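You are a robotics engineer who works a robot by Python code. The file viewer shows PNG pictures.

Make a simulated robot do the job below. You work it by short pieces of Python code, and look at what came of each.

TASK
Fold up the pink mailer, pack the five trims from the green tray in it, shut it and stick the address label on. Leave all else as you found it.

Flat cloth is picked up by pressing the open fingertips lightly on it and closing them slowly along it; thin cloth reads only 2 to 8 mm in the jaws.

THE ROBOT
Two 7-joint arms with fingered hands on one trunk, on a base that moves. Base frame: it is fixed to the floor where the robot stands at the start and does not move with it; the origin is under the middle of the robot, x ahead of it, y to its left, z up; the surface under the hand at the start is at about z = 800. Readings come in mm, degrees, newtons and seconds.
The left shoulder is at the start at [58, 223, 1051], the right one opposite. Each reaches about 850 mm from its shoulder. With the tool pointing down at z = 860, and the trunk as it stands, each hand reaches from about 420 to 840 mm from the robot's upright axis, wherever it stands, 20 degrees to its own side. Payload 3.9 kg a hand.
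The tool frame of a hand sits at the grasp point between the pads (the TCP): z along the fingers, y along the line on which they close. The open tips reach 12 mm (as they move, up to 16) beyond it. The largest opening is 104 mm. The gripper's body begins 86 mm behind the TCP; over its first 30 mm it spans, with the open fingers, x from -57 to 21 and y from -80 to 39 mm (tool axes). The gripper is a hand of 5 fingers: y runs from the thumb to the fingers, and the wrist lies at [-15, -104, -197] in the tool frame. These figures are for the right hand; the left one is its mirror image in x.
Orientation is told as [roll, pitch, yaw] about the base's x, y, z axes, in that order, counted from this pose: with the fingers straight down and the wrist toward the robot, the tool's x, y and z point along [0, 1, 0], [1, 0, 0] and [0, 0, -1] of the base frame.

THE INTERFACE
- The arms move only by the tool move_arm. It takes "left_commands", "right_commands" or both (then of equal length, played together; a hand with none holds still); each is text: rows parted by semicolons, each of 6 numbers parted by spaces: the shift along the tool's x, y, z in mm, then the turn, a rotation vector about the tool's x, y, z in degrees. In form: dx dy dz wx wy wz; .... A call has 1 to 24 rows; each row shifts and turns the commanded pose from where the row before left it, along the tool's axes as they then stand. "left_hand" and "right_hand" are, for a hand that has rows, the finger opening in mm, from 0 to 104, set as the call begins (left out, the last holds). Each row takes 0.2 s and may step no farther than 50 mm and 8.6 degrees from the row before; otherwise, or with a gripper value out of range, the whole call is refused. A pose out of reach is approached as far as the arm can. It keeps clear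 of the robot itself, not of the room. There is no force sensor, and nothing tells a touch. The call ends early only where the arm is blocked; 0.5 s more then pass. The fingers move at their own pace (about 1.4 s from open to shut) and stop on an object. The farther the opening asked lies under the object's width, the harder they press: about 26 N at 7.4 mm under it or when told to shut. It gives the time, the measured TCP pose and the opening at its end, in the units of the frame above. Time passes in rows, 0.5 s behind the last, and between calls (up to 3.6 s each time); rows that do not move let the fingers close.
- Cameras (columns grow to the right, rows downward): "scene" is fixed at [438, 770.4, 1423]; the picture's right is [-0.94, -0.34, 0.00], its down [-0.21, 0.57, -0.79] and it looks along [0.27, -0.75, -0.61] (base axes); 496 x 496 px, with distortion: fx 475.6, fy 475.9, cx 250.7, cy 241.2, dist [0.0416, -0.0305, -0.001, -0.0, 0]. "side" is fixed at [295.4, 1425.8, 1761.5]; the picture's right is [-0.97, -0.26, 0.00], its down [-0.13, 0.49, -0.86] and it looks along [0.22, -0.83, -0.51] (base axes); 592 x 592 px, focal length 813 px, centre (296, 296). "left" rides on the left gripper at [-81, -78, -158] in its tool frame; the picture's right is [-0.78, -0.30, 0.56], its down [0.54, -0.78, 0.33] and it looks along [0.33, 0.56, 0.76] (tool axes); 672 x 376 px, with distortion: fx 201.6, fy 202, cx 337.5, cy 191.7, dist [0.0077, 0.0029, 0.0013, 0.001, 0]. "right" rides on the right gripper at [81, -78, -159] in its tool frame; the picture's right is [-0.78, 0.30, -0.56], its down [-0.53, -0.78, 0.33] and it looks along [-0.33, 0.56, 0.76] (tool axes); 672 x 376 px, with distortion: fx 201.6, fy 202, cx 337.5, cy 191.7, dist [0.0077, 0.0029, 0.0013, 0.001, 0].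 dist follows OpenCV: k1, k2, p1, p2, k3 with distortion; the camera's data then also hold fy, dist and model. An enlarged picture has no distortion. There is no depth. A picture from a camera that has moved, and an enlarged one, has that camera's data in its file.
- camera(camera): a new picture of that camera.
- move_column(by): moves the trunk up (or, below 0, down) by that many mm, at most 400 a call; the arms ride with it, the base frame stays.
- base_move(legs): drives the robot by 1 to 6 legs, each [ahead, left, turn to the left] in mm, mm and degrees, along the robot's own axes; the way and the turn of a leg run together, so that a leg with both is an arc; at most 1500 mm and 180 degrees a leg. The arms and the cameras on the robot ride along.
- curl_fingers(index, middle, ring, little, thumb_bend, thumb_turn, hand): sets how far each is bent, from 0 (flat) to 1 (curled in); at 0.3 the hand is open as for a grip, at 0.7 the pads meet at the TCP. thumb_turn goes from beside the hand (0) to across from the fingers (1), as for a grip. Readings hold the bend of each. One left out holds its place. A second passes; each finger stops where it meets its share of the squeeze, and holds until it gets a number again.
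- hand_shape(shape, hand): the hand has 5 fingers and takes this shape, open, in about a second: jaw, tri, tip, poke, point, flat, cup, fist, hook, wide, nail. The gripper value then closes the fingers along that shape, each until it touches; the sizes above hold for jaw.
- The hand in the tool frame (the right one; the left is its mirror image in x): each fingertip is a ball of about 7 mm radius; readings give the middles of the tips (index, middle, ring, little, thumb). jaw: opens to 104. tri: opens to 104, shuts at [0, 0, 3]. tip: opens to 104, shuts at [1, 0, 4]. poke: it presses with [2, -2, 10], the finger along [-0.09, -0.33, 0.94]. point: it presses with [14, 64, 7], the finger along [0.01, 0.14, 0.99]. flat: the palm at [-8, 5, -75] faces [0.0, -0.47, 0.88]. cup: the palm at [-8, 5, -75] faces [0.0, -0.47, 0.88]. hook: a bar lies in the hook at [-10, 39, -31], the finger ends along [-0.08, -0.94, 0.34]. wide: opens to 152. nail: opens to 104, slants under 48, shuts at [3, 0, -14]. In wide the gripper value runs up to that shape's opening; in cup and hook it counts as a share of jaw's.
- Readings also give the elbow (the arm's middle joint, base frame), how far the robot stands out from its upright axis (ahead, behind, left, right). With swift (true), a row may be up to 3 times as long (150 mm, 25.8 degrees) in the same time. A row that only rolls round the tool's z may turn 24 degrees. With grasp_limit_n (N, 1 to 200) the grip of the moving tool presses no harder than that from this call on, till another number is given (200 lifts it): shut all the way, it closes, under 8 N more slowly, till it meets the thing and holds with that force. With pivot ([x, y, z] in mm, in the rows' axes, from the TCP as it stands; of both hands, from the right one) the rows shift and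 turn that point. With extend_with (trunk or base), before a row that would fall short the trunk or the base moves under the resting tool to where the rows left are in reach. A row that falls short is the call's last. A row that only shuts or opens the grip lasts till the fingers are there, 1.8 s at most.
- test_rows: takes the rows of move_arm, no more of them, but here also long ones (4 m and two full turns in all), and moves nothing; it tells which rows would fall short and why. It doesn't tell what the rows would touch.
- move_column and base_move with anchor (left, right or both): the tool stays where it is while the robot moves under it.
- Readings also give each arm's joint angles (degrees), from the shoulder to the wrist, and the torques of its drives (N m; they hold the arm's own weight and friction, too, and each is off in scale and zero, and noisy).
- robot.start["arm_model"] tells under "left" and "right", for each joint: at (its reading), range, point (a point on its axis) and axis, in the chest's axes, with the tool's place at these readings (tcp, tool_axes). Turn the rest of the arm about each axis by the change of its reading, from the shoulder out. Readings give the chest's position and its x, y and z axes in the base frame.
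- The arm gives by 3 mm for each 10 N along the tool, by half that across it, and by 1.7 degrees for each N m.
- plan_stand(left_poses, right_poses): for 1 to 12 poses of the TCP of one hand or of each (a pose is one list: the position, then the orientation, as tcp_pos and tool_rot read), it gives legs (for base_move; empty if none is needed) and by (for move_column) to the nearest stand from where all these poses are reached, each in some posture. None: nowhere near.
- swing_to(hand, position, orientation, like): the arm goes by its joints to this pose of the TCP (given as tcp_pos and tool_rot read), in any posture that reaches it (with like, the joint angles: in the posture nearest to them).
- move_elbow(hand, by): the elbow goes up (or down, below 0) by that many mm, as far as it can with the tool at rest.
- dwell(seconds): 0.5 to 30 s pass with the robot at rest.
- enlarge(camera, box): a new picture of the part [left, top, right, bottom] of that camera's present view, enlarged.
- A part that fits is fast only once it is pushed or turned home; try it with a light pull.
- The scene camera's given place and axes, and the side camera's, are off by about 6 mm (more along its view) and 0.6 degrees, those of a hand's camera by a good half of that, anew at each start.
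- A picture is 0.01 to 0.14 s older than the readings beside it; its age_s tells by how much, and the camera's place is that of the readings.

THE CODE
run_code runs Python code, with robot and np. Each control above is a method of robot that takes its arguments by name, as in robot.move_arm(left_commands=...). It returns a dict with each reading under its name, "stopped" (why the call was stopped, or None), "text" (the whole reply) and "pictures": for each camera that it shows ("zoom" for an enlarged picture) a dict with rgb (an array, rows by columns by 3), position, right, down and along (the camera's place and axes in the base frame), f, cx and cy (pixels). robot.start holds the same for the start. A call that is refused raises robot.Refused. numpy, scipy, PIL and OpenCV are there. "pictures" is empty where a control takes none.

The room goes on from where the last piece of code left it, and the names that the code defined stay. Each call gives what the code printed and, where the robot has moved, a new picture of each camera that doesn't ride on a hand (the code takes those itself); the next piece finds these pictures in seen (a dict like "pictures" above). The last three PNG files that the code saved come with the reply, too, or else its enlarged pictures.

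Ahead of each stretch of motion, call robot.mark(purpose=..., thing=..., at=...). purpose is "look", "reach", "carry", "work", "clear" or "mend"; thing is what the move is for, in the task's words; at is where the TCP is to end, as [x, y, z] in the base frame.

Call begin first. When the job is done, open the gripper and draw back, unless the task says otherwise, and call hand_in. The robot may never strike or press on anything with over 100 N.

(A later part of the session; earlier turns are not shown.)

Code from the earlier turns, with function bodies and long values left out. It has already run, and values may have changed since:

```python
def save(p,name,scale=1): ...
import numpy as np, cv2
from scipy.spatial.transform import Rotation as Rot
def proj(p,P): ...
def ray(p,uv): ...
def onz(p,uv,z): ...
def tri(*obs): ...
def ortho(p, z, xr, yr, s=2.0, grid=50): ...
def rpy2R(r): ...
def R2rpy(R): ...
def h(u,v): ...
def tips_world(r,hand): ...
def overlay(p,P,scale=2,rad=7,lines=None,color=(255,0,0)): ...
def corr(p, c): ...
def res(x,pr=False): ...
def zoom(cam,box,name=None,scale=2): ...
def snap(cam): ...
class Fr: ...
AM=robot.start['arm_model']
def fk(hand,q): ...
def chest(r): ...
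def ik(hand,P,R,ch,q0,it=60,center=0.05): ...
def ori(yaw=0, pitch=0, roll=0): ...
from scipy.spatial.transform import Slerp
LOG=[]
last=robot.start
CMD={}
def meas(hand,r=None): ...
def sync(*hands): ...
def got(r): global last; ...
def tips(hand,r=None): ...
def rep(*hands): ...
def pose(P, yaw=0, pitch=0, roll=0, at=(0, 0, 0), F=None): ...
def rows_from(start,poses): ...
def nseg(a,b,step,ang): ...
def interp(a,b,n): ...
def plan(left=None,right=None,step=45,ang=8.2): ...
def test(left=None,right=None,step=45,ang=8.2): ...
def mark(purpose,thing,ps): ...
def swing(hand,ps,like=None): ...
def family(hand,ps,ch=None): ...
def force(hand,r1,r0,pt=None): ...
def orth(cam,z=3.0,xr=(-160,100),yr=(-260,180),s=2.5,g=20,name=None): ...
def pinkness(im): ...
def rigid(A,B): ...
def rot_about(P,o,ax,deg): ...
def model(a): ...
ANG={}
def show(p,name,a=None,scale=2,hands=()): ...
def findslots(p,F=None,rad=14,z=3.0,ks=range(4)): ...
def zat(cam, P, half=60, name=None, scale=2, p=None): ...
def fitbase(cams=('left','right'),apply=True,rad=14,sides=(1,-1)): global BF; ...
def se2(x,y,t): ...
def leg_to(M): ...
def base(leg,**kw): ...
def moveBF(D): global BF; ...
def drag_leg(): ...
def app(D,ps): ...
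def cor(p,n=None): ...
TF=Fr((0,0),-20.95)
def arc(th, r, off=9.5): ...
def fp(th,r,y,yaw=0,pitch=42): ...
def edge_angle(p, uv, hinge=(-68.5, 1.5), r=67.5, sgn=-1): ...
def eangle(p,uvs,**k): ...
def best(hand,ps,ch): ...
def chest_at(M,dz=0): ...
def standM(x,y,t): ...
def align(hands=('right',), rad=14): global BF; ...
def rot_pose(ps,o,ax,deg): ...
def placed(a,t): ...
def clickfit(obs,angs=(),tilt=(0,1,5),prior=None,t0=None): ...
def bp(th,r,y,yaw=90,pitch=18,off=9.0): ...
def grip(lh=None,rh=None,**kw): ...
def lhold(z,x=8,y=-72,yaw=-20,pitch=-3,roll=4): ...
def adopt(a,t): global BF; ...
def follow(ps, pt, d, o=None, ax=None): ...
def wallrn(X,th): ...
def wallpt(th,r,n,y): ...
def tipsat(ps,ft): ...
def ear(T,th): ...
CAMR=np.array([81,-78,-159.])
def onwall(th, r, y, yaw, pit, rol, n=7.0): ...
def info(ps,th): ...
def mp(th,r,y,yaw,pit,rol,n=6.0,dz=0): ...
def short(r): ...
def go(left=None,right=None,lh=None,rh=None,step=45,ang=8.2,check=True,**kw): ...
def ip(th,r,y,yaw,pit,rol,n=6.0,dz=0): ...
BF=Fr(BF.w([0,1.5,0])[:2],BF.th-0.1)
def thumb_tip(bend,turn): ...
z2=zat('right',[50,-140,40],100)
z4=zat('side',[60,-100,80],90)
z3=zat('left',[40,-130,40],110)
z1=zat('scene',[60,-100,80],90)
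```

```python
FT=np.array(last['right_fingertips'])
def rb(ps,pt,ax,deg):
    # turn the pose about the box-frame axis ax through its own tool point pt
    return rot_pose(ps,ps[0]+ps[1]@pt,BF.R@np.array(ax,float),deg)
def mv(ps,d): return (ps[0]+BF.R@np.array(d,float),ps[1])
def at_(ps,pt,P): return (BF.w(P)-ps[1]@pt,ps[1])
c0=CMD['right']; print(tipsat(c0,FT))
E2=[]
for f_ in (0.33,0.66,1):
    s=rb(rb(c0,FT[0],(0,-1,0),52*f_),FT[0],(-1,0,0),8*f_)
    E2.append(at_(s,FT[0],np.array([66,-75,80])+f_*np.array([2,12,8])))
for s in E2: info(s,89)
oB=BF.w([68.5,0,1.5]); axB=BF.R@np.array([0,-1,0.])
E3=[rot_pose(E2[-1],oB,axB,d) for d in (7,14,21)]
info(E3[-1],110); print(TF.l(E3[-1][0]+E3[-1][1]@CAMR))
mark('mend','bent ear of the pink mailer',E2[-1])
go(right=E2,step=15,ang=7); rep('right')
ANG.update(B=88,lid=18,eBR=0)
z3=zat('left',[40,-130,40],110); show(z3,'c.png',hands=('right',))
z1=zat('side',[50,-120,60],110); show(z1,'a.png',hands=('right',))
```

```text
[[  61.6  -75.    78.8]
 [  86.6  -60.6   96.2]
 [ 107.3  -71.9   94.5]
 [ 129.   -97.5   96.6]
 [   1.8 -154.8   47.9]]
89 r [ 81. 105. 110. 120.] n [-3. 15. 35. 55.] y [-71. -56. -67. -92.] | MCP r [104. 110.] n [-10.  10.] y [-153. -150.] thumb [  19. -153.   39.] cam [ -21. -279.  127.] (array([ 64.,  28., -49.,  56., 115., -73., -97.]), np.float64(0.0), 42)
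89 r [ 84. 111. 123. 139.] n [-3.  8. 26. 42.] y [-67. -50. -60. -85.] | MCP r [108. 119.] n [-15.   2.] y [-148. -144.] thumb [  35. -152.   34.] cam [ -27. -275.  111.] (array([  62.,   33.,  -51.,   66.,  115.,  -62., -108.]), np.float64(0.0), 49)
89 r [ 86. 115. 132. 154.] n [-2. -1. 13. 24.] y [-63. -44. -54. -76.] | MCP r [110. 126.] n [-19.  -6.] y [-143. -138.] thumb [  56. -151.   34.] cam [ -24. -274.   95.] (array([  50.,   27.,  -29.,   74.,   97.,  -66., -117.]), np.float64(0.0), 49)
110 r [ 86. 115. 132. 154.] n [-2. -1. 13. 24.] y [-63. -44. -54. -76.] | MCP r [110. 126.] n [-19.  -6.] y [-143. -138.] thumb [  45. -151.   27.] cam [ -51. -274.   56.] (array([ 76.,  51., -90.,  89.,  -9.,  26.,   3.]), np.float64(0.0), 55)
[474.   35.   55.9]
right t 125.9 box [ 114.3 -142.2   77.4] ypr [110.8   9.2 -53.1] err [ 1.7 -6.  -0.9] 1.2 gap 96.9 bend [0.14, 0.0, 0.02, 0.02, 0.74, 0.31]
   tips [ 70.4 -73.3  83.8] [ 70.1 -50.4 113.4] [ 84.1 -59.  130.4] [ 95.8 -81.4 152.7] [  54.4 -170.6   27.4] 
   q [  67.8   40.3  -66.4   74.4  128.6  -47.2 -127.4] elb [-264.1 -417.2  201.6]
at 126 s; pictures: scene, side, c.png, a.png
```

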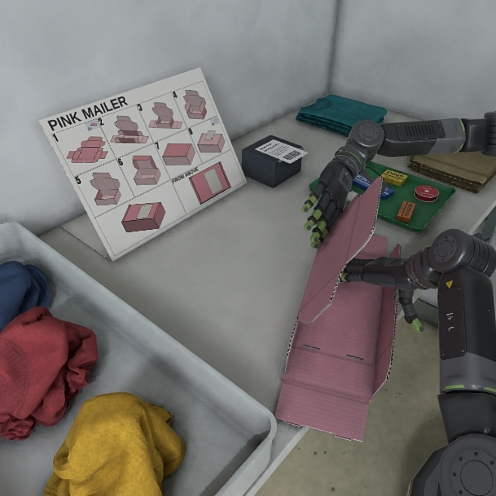

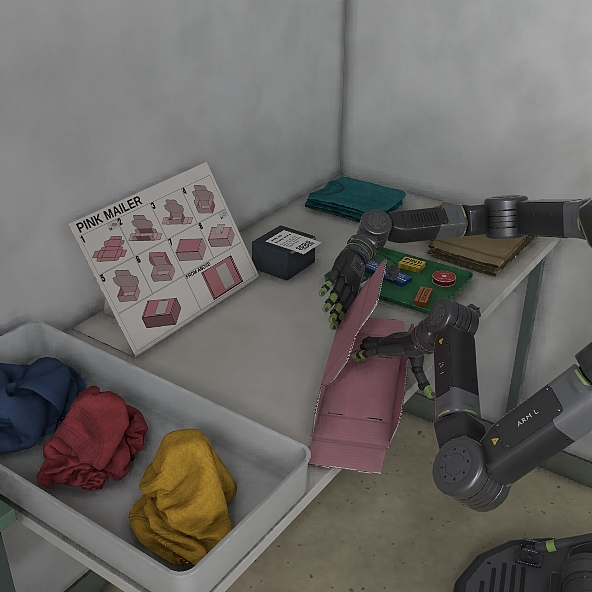

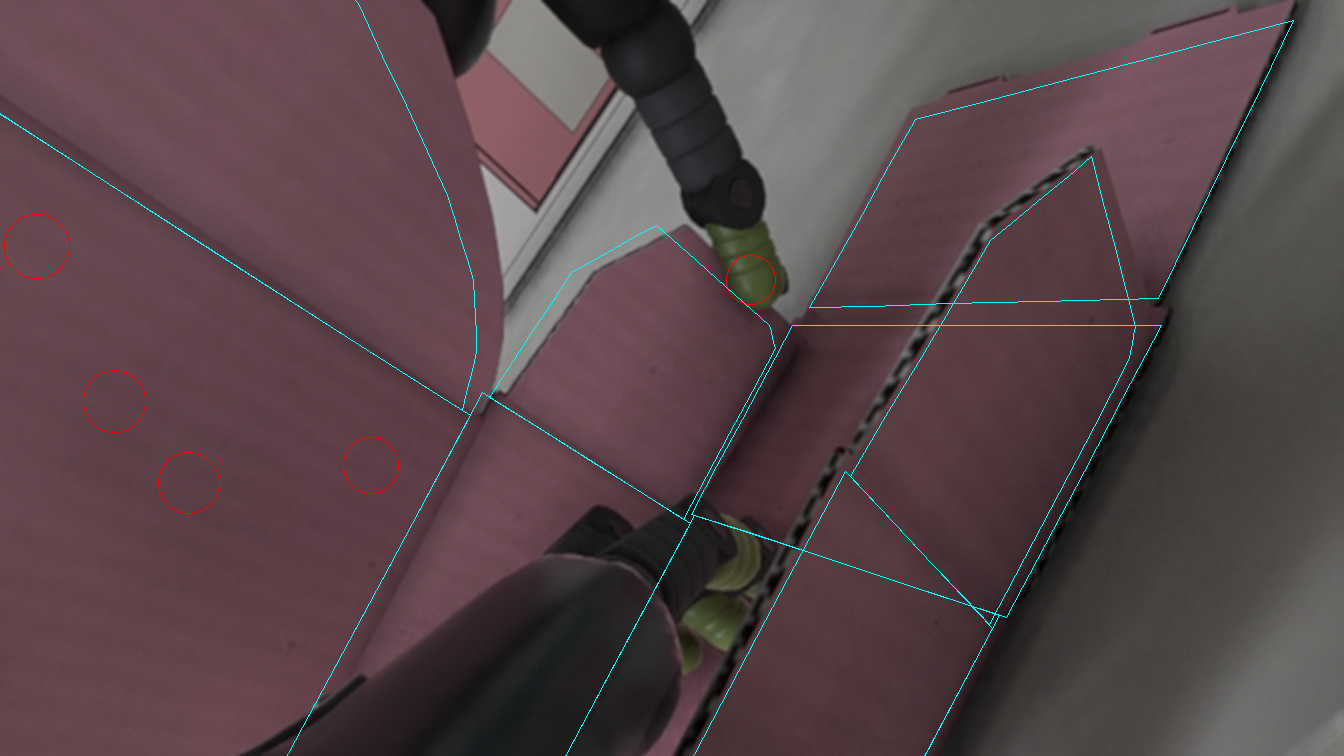

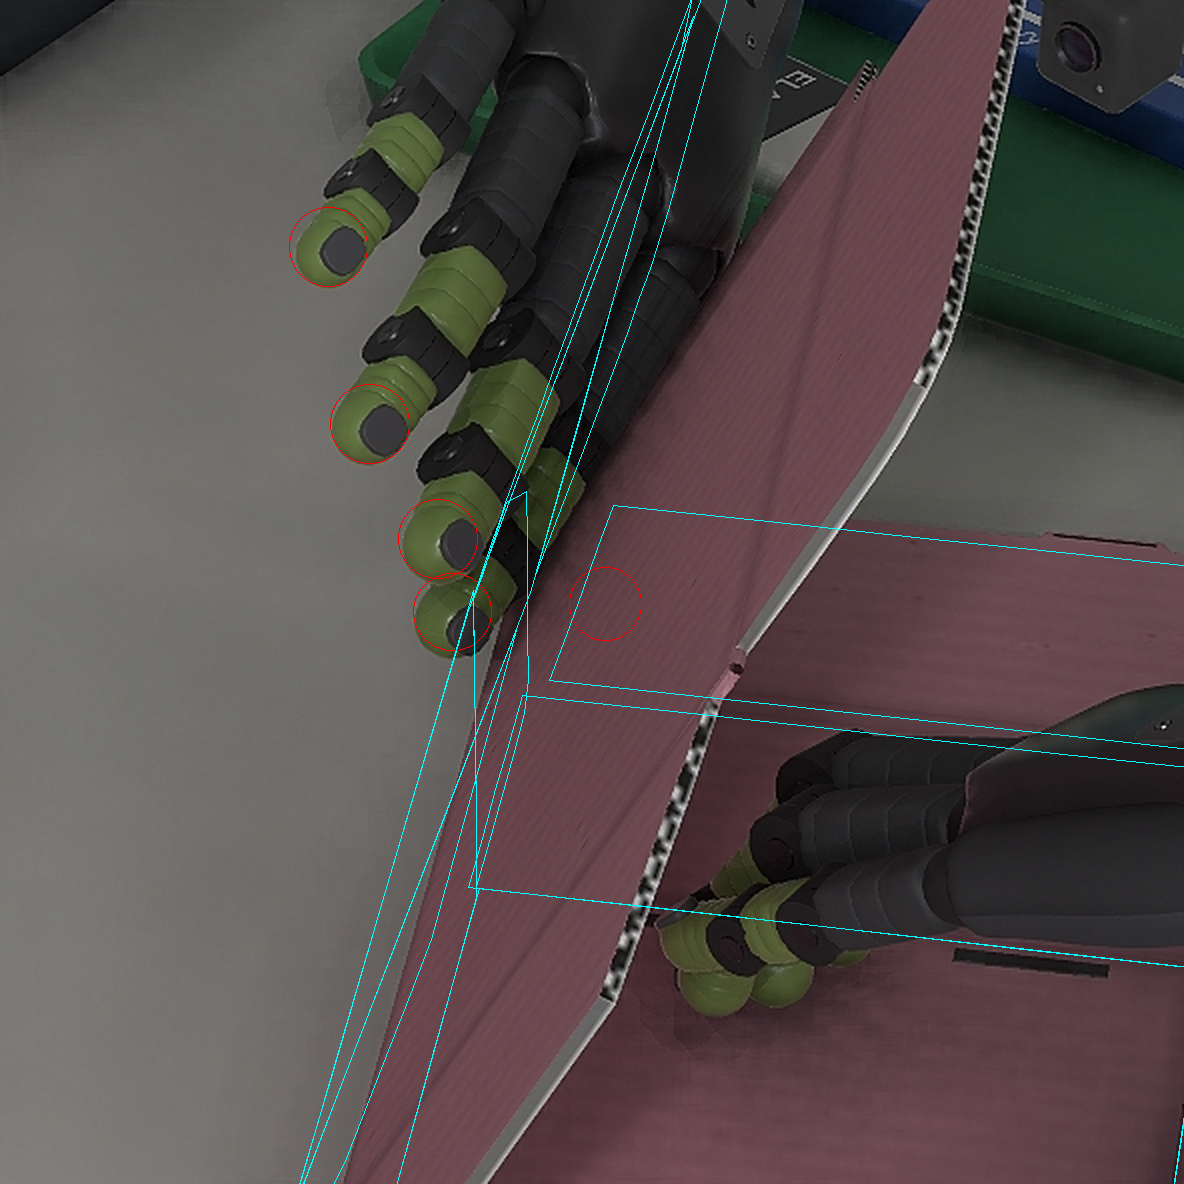

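```python
mark('work','back wall of the pink mailer',E3[-1])
go(right=E3,step=10,ang=4); rep()
ANG.update(B=110,lid=24,eBR=3)
z3=zat('left',[30,-130,40],110); show(z3,'c.png',hands=('right',))
z1=zat('scene',[30,0,70],230); show(z1,'a.png',hands=('left','right'))
```

```text
left t 128.2 box [-66.  -41.4  -7.1] ypr [-33.7   3.5   4.1] err [ 1.5 -2.2 20.3] 6.5 gap 151.9 bend [0.14, 0.16, 0.13, 0.0, 0.0, 1.0]
   tips [ -2.1 -92.7  13.1] [  7.4 -78.5  13.3] [ 17.9 -65.1  17.7] [ 20.1 -46.9  37.5] [-137.3    4.7    2.1] 
   q [ 45.6  16.5 -63.1 114.3  15.3 -87.1  42.1] elb [-209.2  303.6   78. ]
right t 128.2 box [  85.7 -138.9   91.1] ypr [112.3   2.5 -72.5] err [ 3.5 -2.7  2.1] 0.1 gap 95.3 bend [0.15, 0.0, 0.02, 0.02, 0.75, 0.3]
   tips [ 46.3 -70.8  83.3] [ 32.2 -47.1 111. ] [ 39.3 -56.2 131.7] [ 42.4 -79.  156.3] [  40.9 -160.8   22. ] 
   q [  53.2   46.   -55.4   89.4  128.5  -35.3 -146.8] elb [-316.6 -436.7  158.6]
at 128 s; pictures: scene, side, c.png, a.png
```

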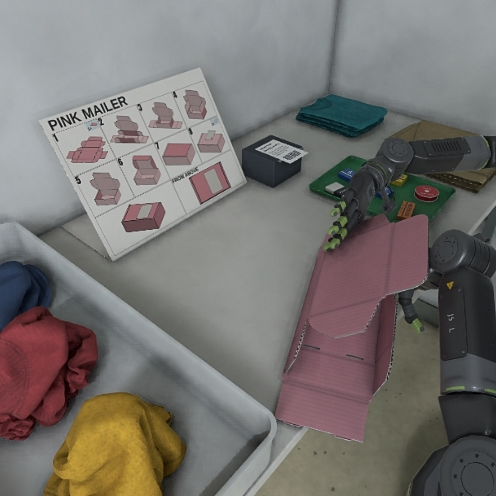

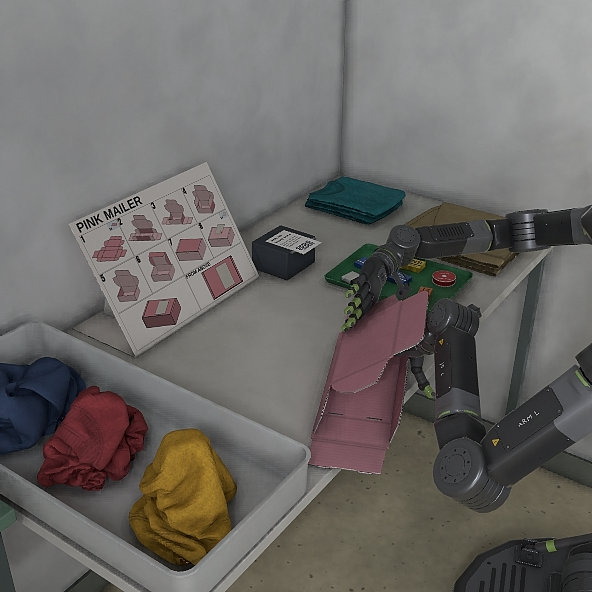

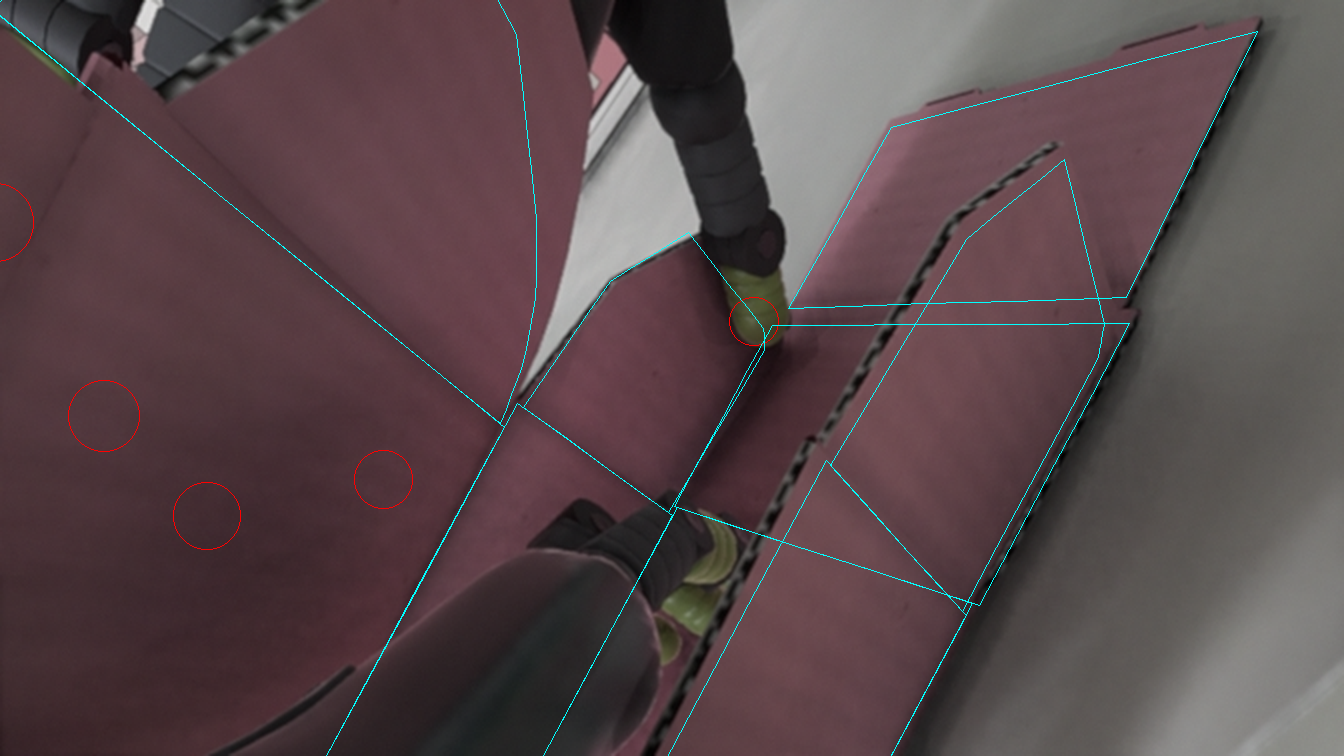

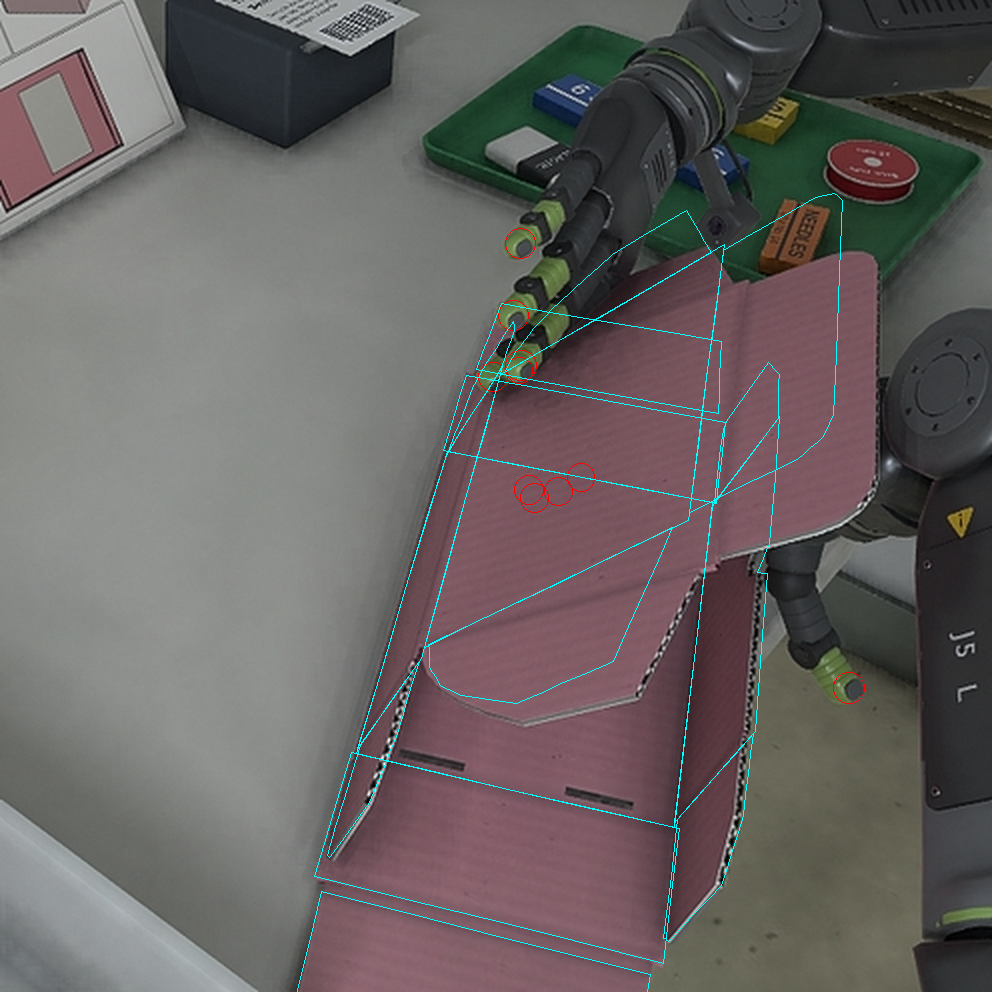

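```python
FT=np.array(last['right_fingertips']); FT[0]=[11,82,-9]
c0=CMD['right']; print(last['right_fingertips'],tipsat(c0,FT)[0])
T2=ip(113,60,-72,92,20,0,n=5.5)
sl=Slerp([0,1],Rot.from_matrix([c0[1],T2[1]]))
TT=[at_((None,sl(f_).as_matrix()),FT[0],P) for f_,P in [(0.25,[46,-70,76]),(0.5,[49,-71,70]),(0.75,[50.5,-72,64])]]+[T2,ip(123,59,-72,92,20,0,n=5.5)]
for s,th in zip(TT,(110,110,111,113,123)): info(s,th)
mark('work','back wall of the pink mailer',TT[-1])
go(right=TT,step=[20,20,20,20,6],ang=7)
got(robot.curl_fingers(hand='right',thumb_bend=0.0,thumb_turn=0.0)); rep()
ANG.update(B=120,lid=15,eBR=3)
z3=zat('left',[30,-130,40],110); show(z3,'c.png',hands=('right',))
z1=zat('scene',[0,0,70],230); show(z1,'a.png',hands=('left','right'))
z2=zat('right',[-20,-60,70],170,'b.png')
```

```text
[[13.9, 77.6, -6.7], [-10.2, 106.0, -18.6], [-31.3, 95.8, -21.9], [-53.9, 74.6, -35.1], [80.7, -6.3, -26.7]] [ 39.9 -64.7  84.8]
110 r [ 78. 104. 115. 133.] n [ 4. 11. 29. 46.] y [-70. -50. -59. -82.] | MCP r [105. 117.] n [-9.  8.] y [-148. -143.] thumb [  22. -163.   15.] cam [ -53. -278.   78.] (array([  44.,   30.,  -28.,   83.,   97.,  -62., -118.]), np.float64(0.0), 53)
110 r [ 71.  93.  99. 111.] n [ 5. 19. 40. 62.] y [-71. -51. -60. -83.] | MCP r [102. 107.] n [-0. 20.] y [-149. -144.] thumb [   6. -164.   20.] cam [ -47. -278.  103.] (array([  61.,   38.,  -55.,   74.,  115.,  -58., -108.]), np.float64(0.0), 49)
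111 r [65. 81. 80. 84.] n [ 6. 27. 48. 72.] y [-72. -52. -61. -85.] | MCP r [97. 95.] n [10. 31.] y [-150. -145.] thumb [  -7. -164.   30.] cam [ -33. -277.  126.] (array([ 64.,  31., -54.,  62., 113., -71., -96.]), np.float64(0.0), 44)
113 r [60. 68. 59. 55.] n [ 6. 31. 51. 74.] y [-72. -52. -62. -86.] | MCP r [89. 80.] n [20. 39.] y [-150. -146.] thumb [ -16. -163.   45.] cam [ -13. -276.  145.] (array([ 68.,  24., -53.,  46., 112., -84., -87.]), np.float64(0.0), 31)
123 r [59. 62. 50. 42.] n [ 5. 32. 50. 72.] y [-72. -52. -62. -86.] | MCP r [85. 73.] n [25. 42.] y [-150. -146.] thumb [ -26. -163.   40.] cam [ -22. -276.  140.] (array([ 66.,  26., -53.,  50., 113., -83., -86.]), np.float64(0.0), 32)
left t 132.9 box [-66.2 -41.6  -7.2] ypr [-33.8   3.4   4.2] err [ 1.2 -2.3 20.2] 6.4 gap 152.0 bend [0.14, 0.16, 0.13, 0.0, 0.0, 1.0]
   tips [ -2.4 -93.1  12.9] [  8.2 -79.6  12.5] [ 17.7 -65.4  17.5] [ 19.9 -47.4  37.4] [-136.7    4.4    2.2] 
   q [ 45.5  16.5 -63.2 114.1  15.3 -86.9  42. ] elb [-212.   304.5   79.3]
right t 132.9 box [  58.7 -148.4   24.4] ypr [91.9 21.8 -0.2] err [ 4.2 -2.8  6.9] 1.8 gap 165.8 bend [0.06, 0.0, 0.02, 0.02, 0.0, 0.04]
   tips [ 43.2 -72.1  72.2] [ 65.8 -56.6  81.1] [ 87.2 -66.6  80.4] [110.6 -90.5  84.9] [ -45.4 -227.7   90.9] 
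   q [ 75.8  29.3 -78.1  49.1 135.7 -75.3 -92.3] elb [-213.5 -366.   221.4]
at 133 s; pictures: scene, side, c.png, a.png, b.png
```

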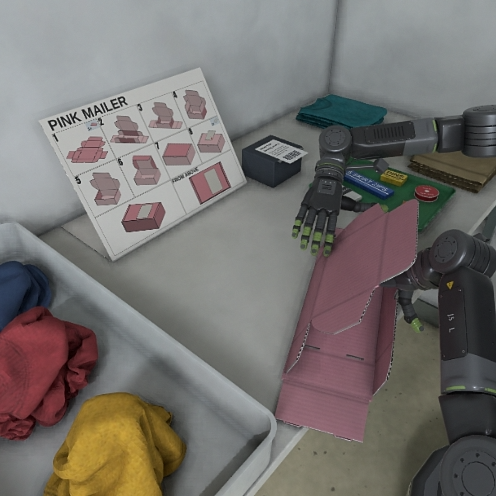

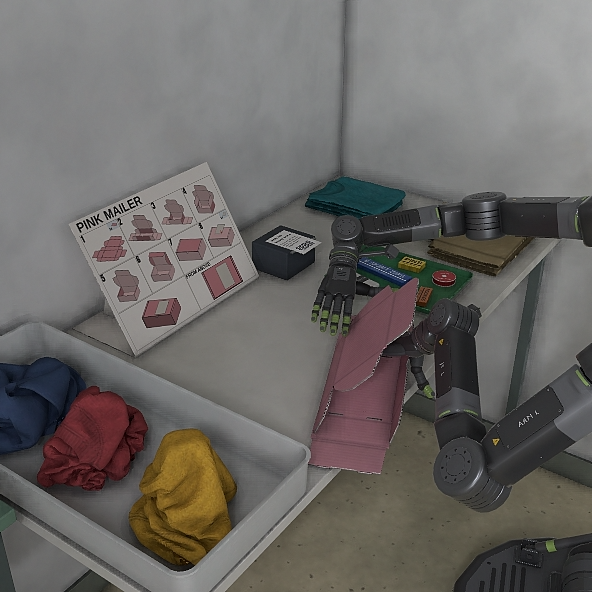

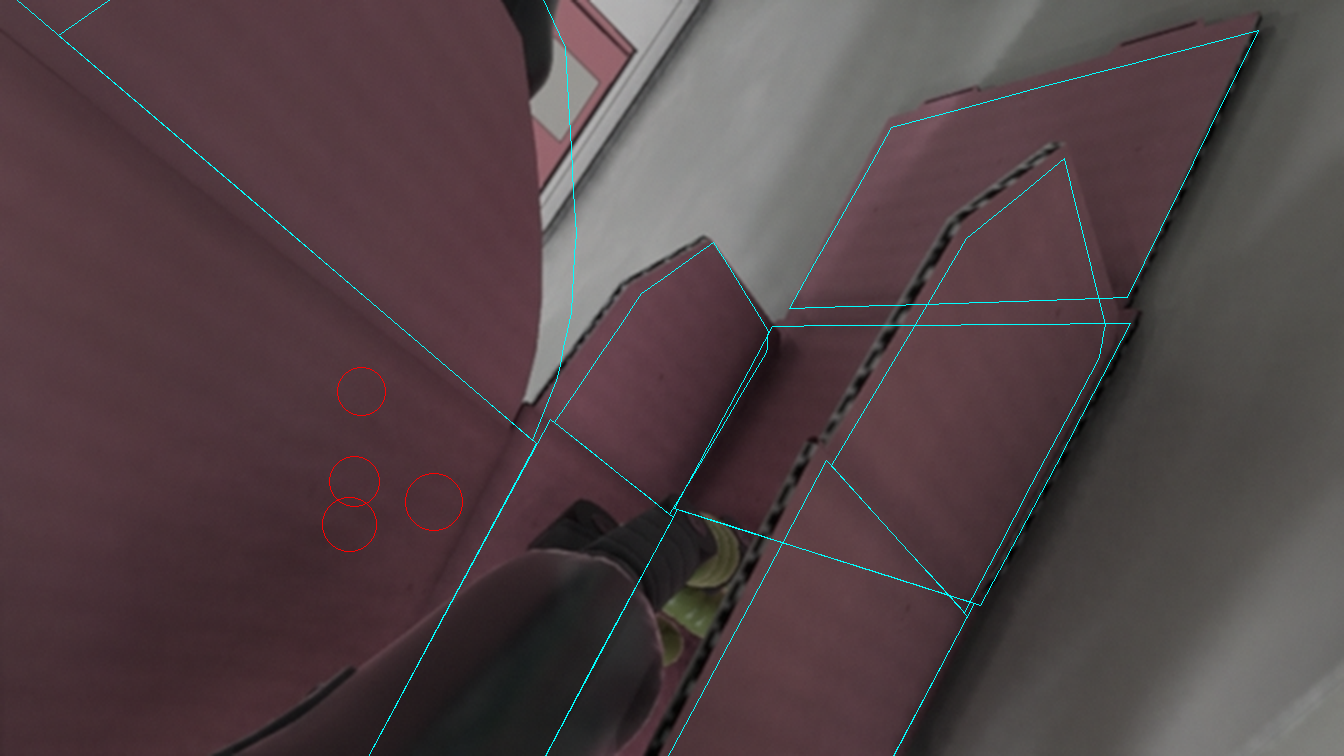

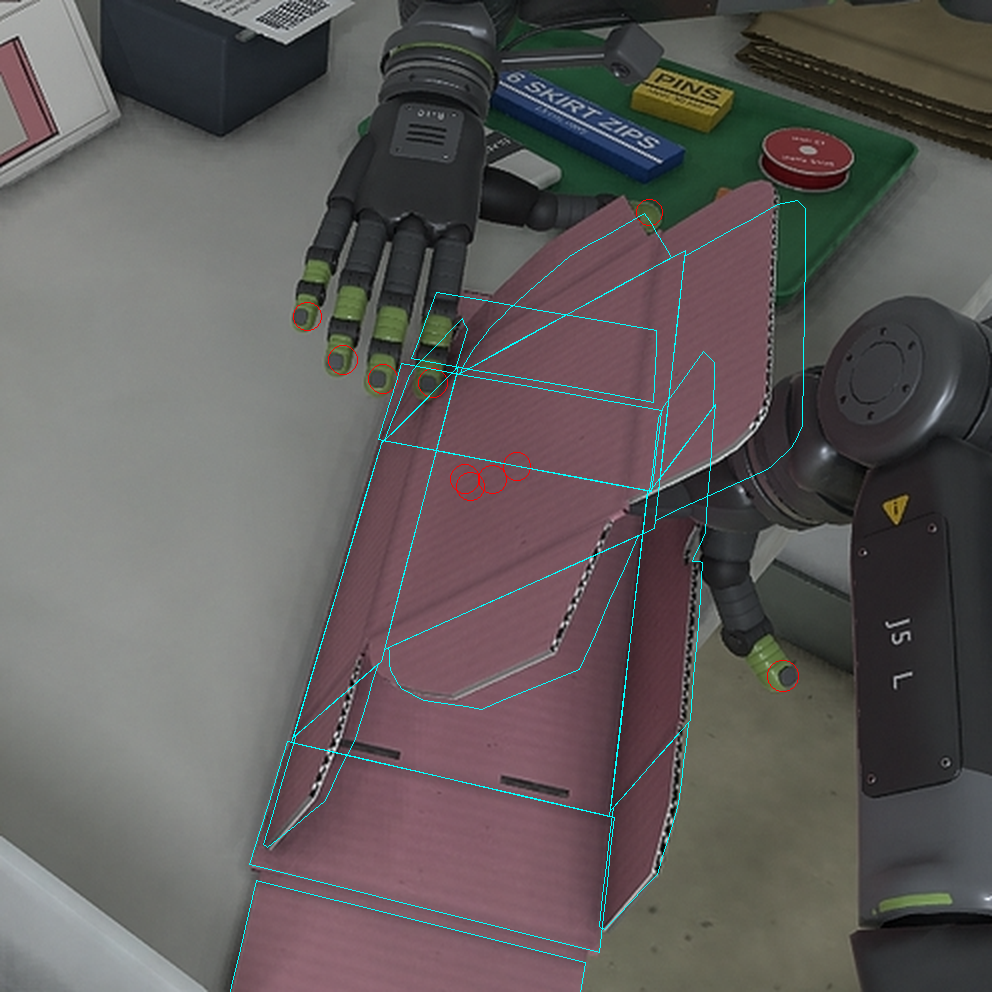

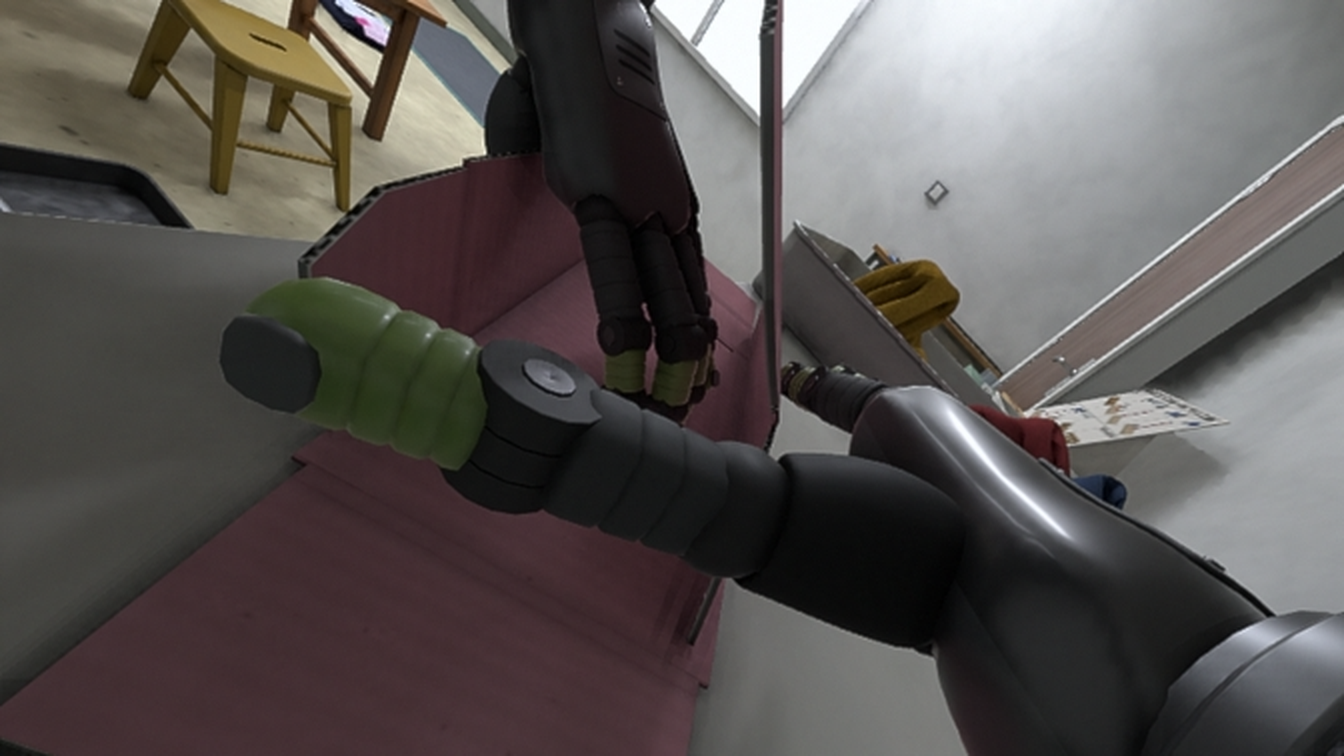

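```python
FT=np.array(last['right_fingertips']); IX1=np.array([14.3,84.5,-10.1]); print(FT[0],tipsat(CMD['right'],IX1[None]))
def ap(phi,rho,y=-71,yaw=92,pit=20,rol=0): 
    t=np.radians(phi); return pose([68.5+rho*np.cos(t),y,1.5+rho*np.sin(t)],yaw,pit,rol,at=IX1)
c=tipsat(CMD['right'],IX1[None])[0]; print(np.degrees(np.arctan2(c[2]-1.5,c[0]-68.5)),np.hypot(c[2]-1.5,c[0]-68.5))
U=[ap(126,64,c[1]),ap(133,64,c[1]),ap(139,63,c[1])]
mark('work','back wall of the pink mailer',U[-1])
go(right=U,step=6); rep()
ANG.update(B=130,lid=15,eBR=1)
z3=zat('left',[30,-130,40],110); show(z3,'c.png',hands=('right',))
z1=zat('scene',[0,0,70],230); show(z1,'a.png',hands=('left','right'))
z2=zat('right',[-20,-60,70],170,'b.png')
```

```text
[ 12.9  89.  -15.9] [[ 37.6 -70.1  55.9]]
119.6030230827342 62.52758728132471
left t 134.7 box [-67.2 -42.1  -8.4] ypr [-34.1   3.3   4.2] err [ 0.2 -2.9 19. ] 6.3 gap 151.2 bend [0.14, 0.16, 0.13, 0.0, 0.0, 1.0]
   tips [ -4.5 -93.4   9.2] [  6.7 -81.4  10.3] [ 15.5 -65.4  15.6] [ 18.9 -48.4  36. ] [-137.5    4.2    1.1] 
   q [ 45.5  16.5 -63.2 114.1  15.5 -86.8  41.9] elb [-212.   304.5   79.3]
right t 134.7 box [  41.  -147.     9.4] ypr [92.  21.  -0.3] err [ 3.1 -1.5  5. ] 1.0 gap 164.5 bend [0.08, 0.0, 0.02, 0.02, 0.0, 0.04]
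   tips [ 23.7 -72.7  53.4] [ 47.8 -54.5  64.8] [ 69.3 -64.5  64.3] [ 92.7 -88.2  69.2] [ -63.3 -225.5   76.8] 
   q [ 73.5  32.3 -78.   55.2 134.4 -72.3 -91.5] elb [-228.5 -378.7  213. ]
at 135 s; pictures: scene, side, c.png, a.png, b.png
```

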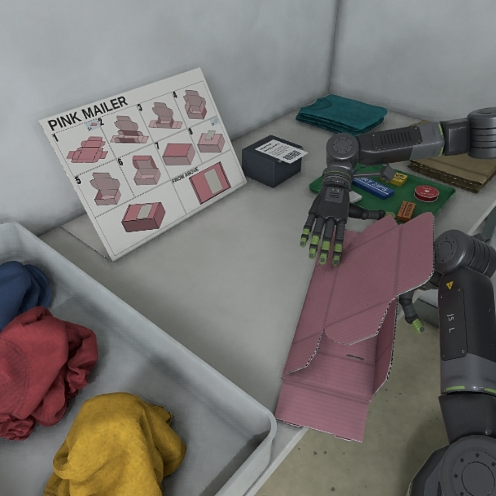

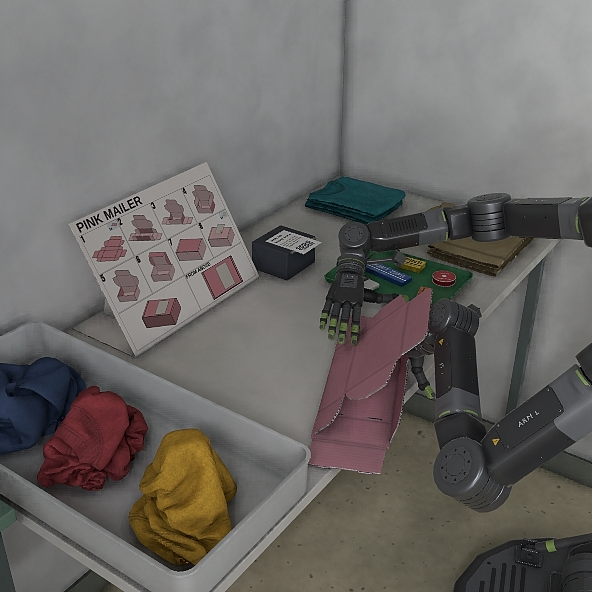

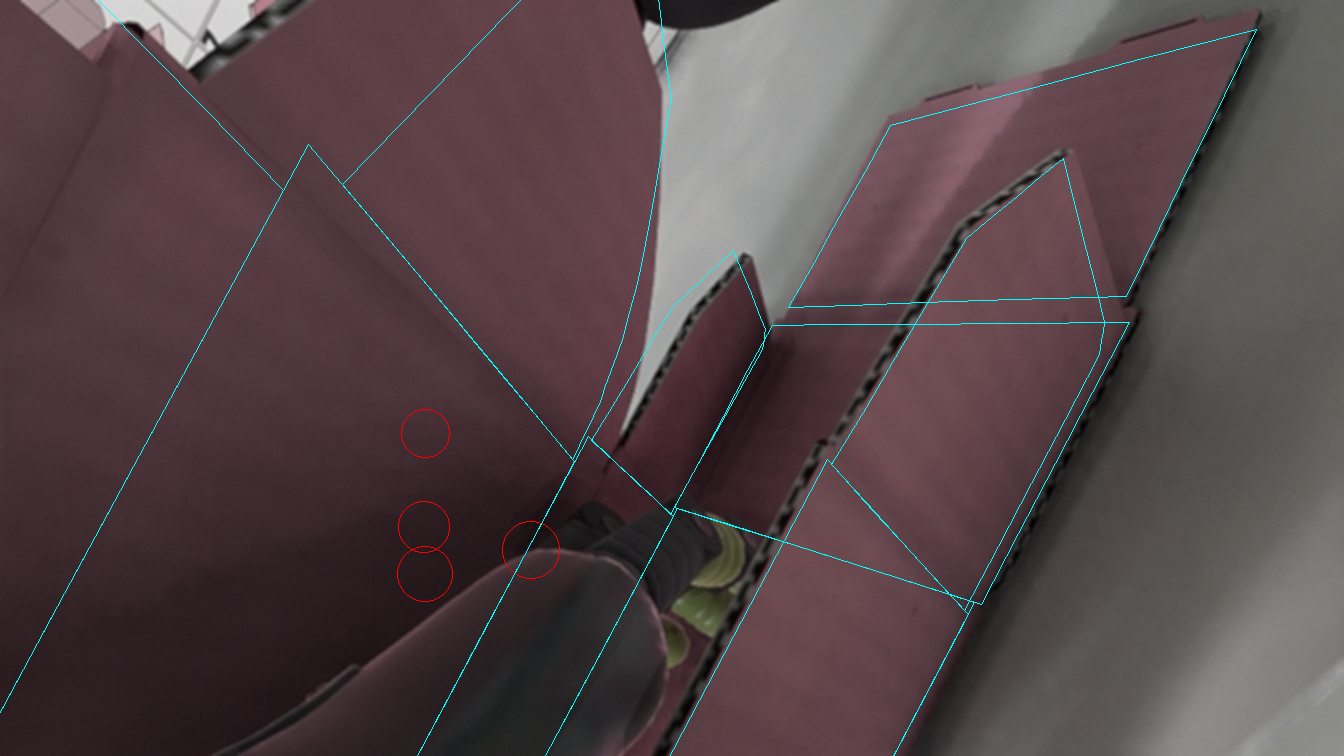

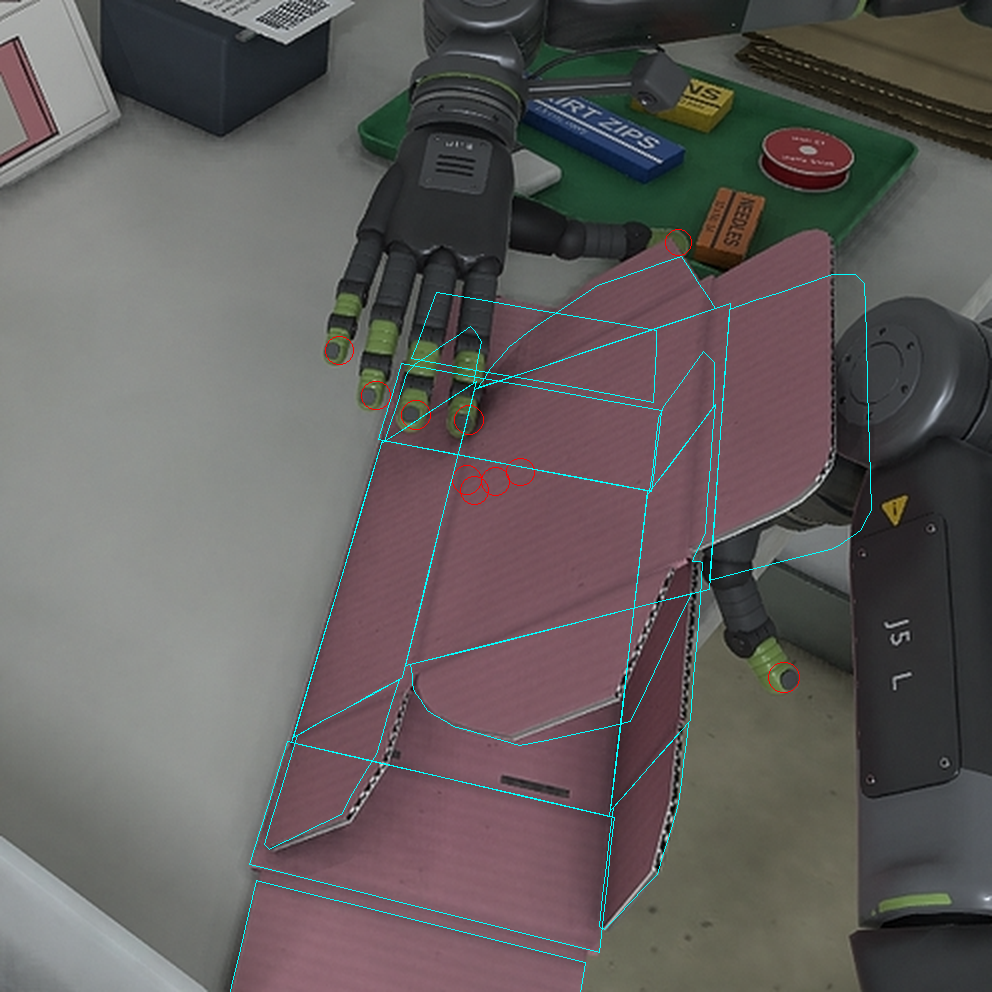

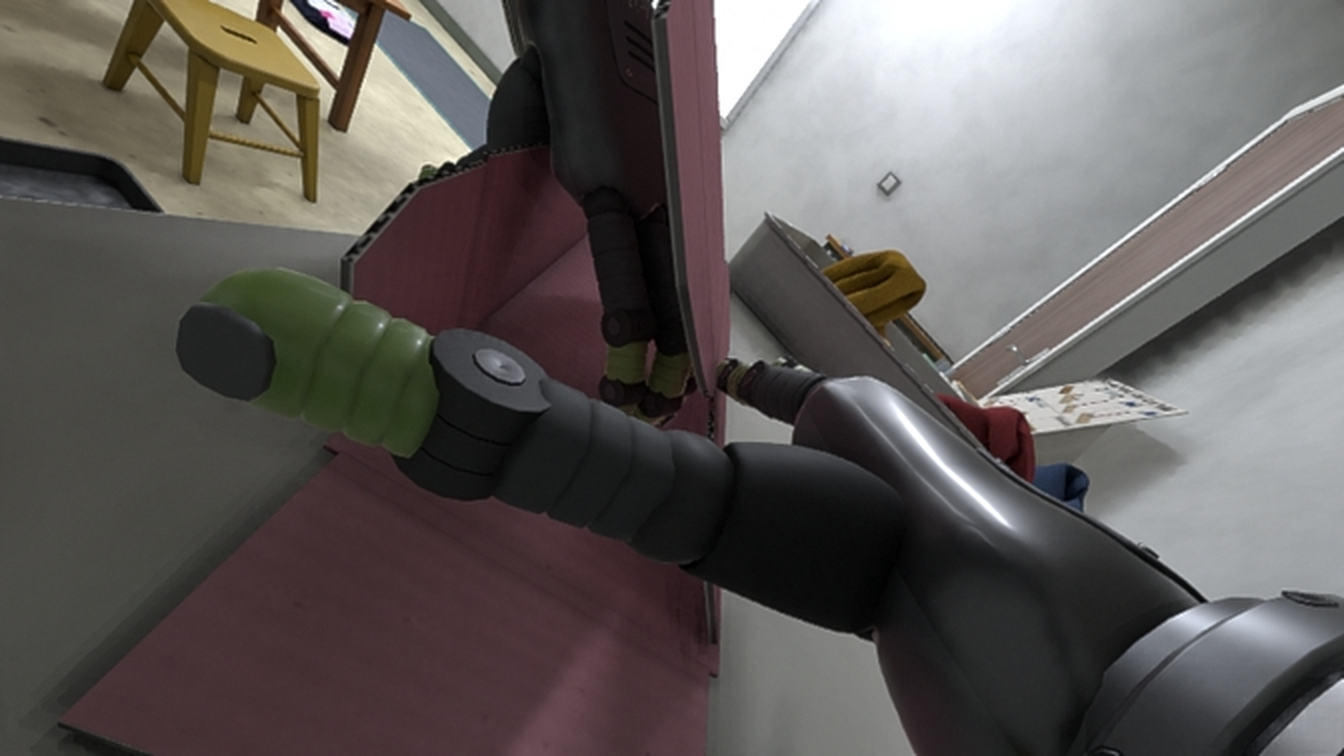

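```python
def chain(hand,poses,ch=None,q=None,pr=True):
    ch=ch or chest(last); q=np.array(last[hand+'_joint angles']) if q is None else q; ok=True
    for s in poses:
        q,e,mg,pts=ik(hand,*s,ch,q,it=50,center=0.03); W=BF.l(s[0]+s[1]@np.array([15 if hand=='left' else -15,-104,-197.]))
        if pr: print(hand[0],'tcp',BF.l(s[0]).round(),'wrist',W.round(),'elb',BF.l(pts[3]).round(),q.round(),'e',round(e,1),'mg',round(mg))
        ok&=e<2
    return ok
print(AM['left']['range'])
MWL=np.array(last['left_fingertips'][1]); print(MWL, BF.l(np.r_[last['robot x, y, heading'][:2],799]))
LW=[pose(P,yaw,pit,rol,at=MWL) for P,yaw,pit,rol in [([6,-80,13],-34,3,4),([-22,-70,45],-38,3,4),([-55,-55,78],-48,3,4),([-92,10,86],-65,5,2),([-115,140,92],-75,10,0)]]
chain('left',LW)
for s in LW: print(tipsat(s,np.array(last['left_fingertips']))[[0,3,4]].round().tolist(), tipsat(s,np.array([[-81,-78,-158.]])).round())
```

```text
[[-66.0, 170.0], [-23.0, 147.0], [-147.0, 147.0], [2.0, 144.0], [-164.0, 164.0], [-115.0, 115.0], [-172.0, 172.0]]
[  9.9  84.2 -13.2] [-490.5   31.8    0. ]
l tcp [-68. -41.  -5.] wrist [-162.   24.  187.] elb [-193.  314.  104.] [ 51.  19. -69. 114.  19. -85.  48.] e 0.0 mg 30
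l tcp [-93. -26.  27.] wrist [-182.   46.  219.] elb [-169.  340.  147.] [ 61.  24. -75. 122.  27. -86.  53.] e 0.0 mg 22
l tcp [-117.    1.   60.] wrist [-193.   87.  252.] elb [-160.  383.  196.] [ 69.  33. -78. 131.  38. -79.  50.] e 0.0 mg 13
l tcp [-135.   81.   65.] wrist [-179.  194.  253.] elb [-231.  492.  227.] [ 67.  56. -74. 137.  57. -57.  22.] e 0.0 mg 7
l tcp [-145.  215.   64.] wrist [-166.  351.  240.] elb [-367.  571.  299.] [ 59.  87. -70. 131. 106. -39. -39.] e 0.0 mg 13
[[-5.0, -92.0, 12.0], [18.0, -47.0, 39.0], [-138.0, 5.0, 5.0]] [[-191.  -69.  142.]]
[[-34.0, -81.0, 44.0], [-7.0, -38.0, 71.0], [-160.0, 25.0, 37.0]] [[-217.  -45.  174.]]
[[-69.0, -64.0, 77.0], [-35.0, -26.0, 104.0], [-174.0, 63.0, 70.0]] [[-243.    3.  207.]]
[[-108.0, 5.0, 85.0], [-64.0, 33.0, 110.0], [-172.0, 157.0, 72.0]] [[-252.  127.  213.]]
[[-131.0, 138.0, 92.0], [-83.0, 160.0, 114.0], [-167.0, 297.0, 64.0]] [[-251.  295.  206.]]
at 135 s; pictures: none, as the robot has not moved
```

```python
LW=[pose(P,yaw,pit,rol,at=MWL) for P,yaw,pit,rol in [([6,-80,13],-34,3,4),([-22,-70,45],-38,3,4),([-55,-55,78],-48,3,4),([-85,15,86],-66,6,2),([-108,145,90],-76,12,0)]]
mark('clear','pink mailer',LW[-1])
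go(left=LW,step=[12,18,22,30,35],ang=7); rep()
z1=zat('scene',[0,0,70],230); show(z1,'a.png',hands=('left','right'))
z2=zat('left',[-20,0,50],170); show(z2,'b.png')
```

```text
left t 138.8 box [-137.4  219.5   60.8] ypr [-76.   12.    0.2] err [-0.5 -0.4  1.2] 0.2 gap 151.6 bend [0.15, 0.16, 0.13, 0.02, 0.0, 1.0]
   tips [-124.9  143.2   90.9] [-108.2  145.7   90.8] [-92.4 150.   95.4] [-78.  165.9 110.3] [-157.9  301.6   57.5] 
   q [ 21.5  85.6 -31.9 129.6 109.4 -40.  -45.3] elb [-371.3  571.1  285.6]
right t 138.8 box [  42.7 -146.8    6.1] ypr [92.4 20.9 -0.1] err [ 4.8 -1.3  1.7] 1.0 gap 162.7 bend [0.08, 0.0, 0.02, 0.02, 0.0, 0.04]
   tips [ 23.8 -72.5  50.4] [ 49.  -54.1  61.3] [ 70.5 -63.9  60.8] [ 94.1 -87.5  65.6] [ -60.7 -226.    74. ] 
   q [ 73.4  32.3 -78.1  55.2 134.3 -72.4 -91.7] elb [-228.  -379.1  214.4]
at 139 s; pictures: scene, side, a.png, b.png
```

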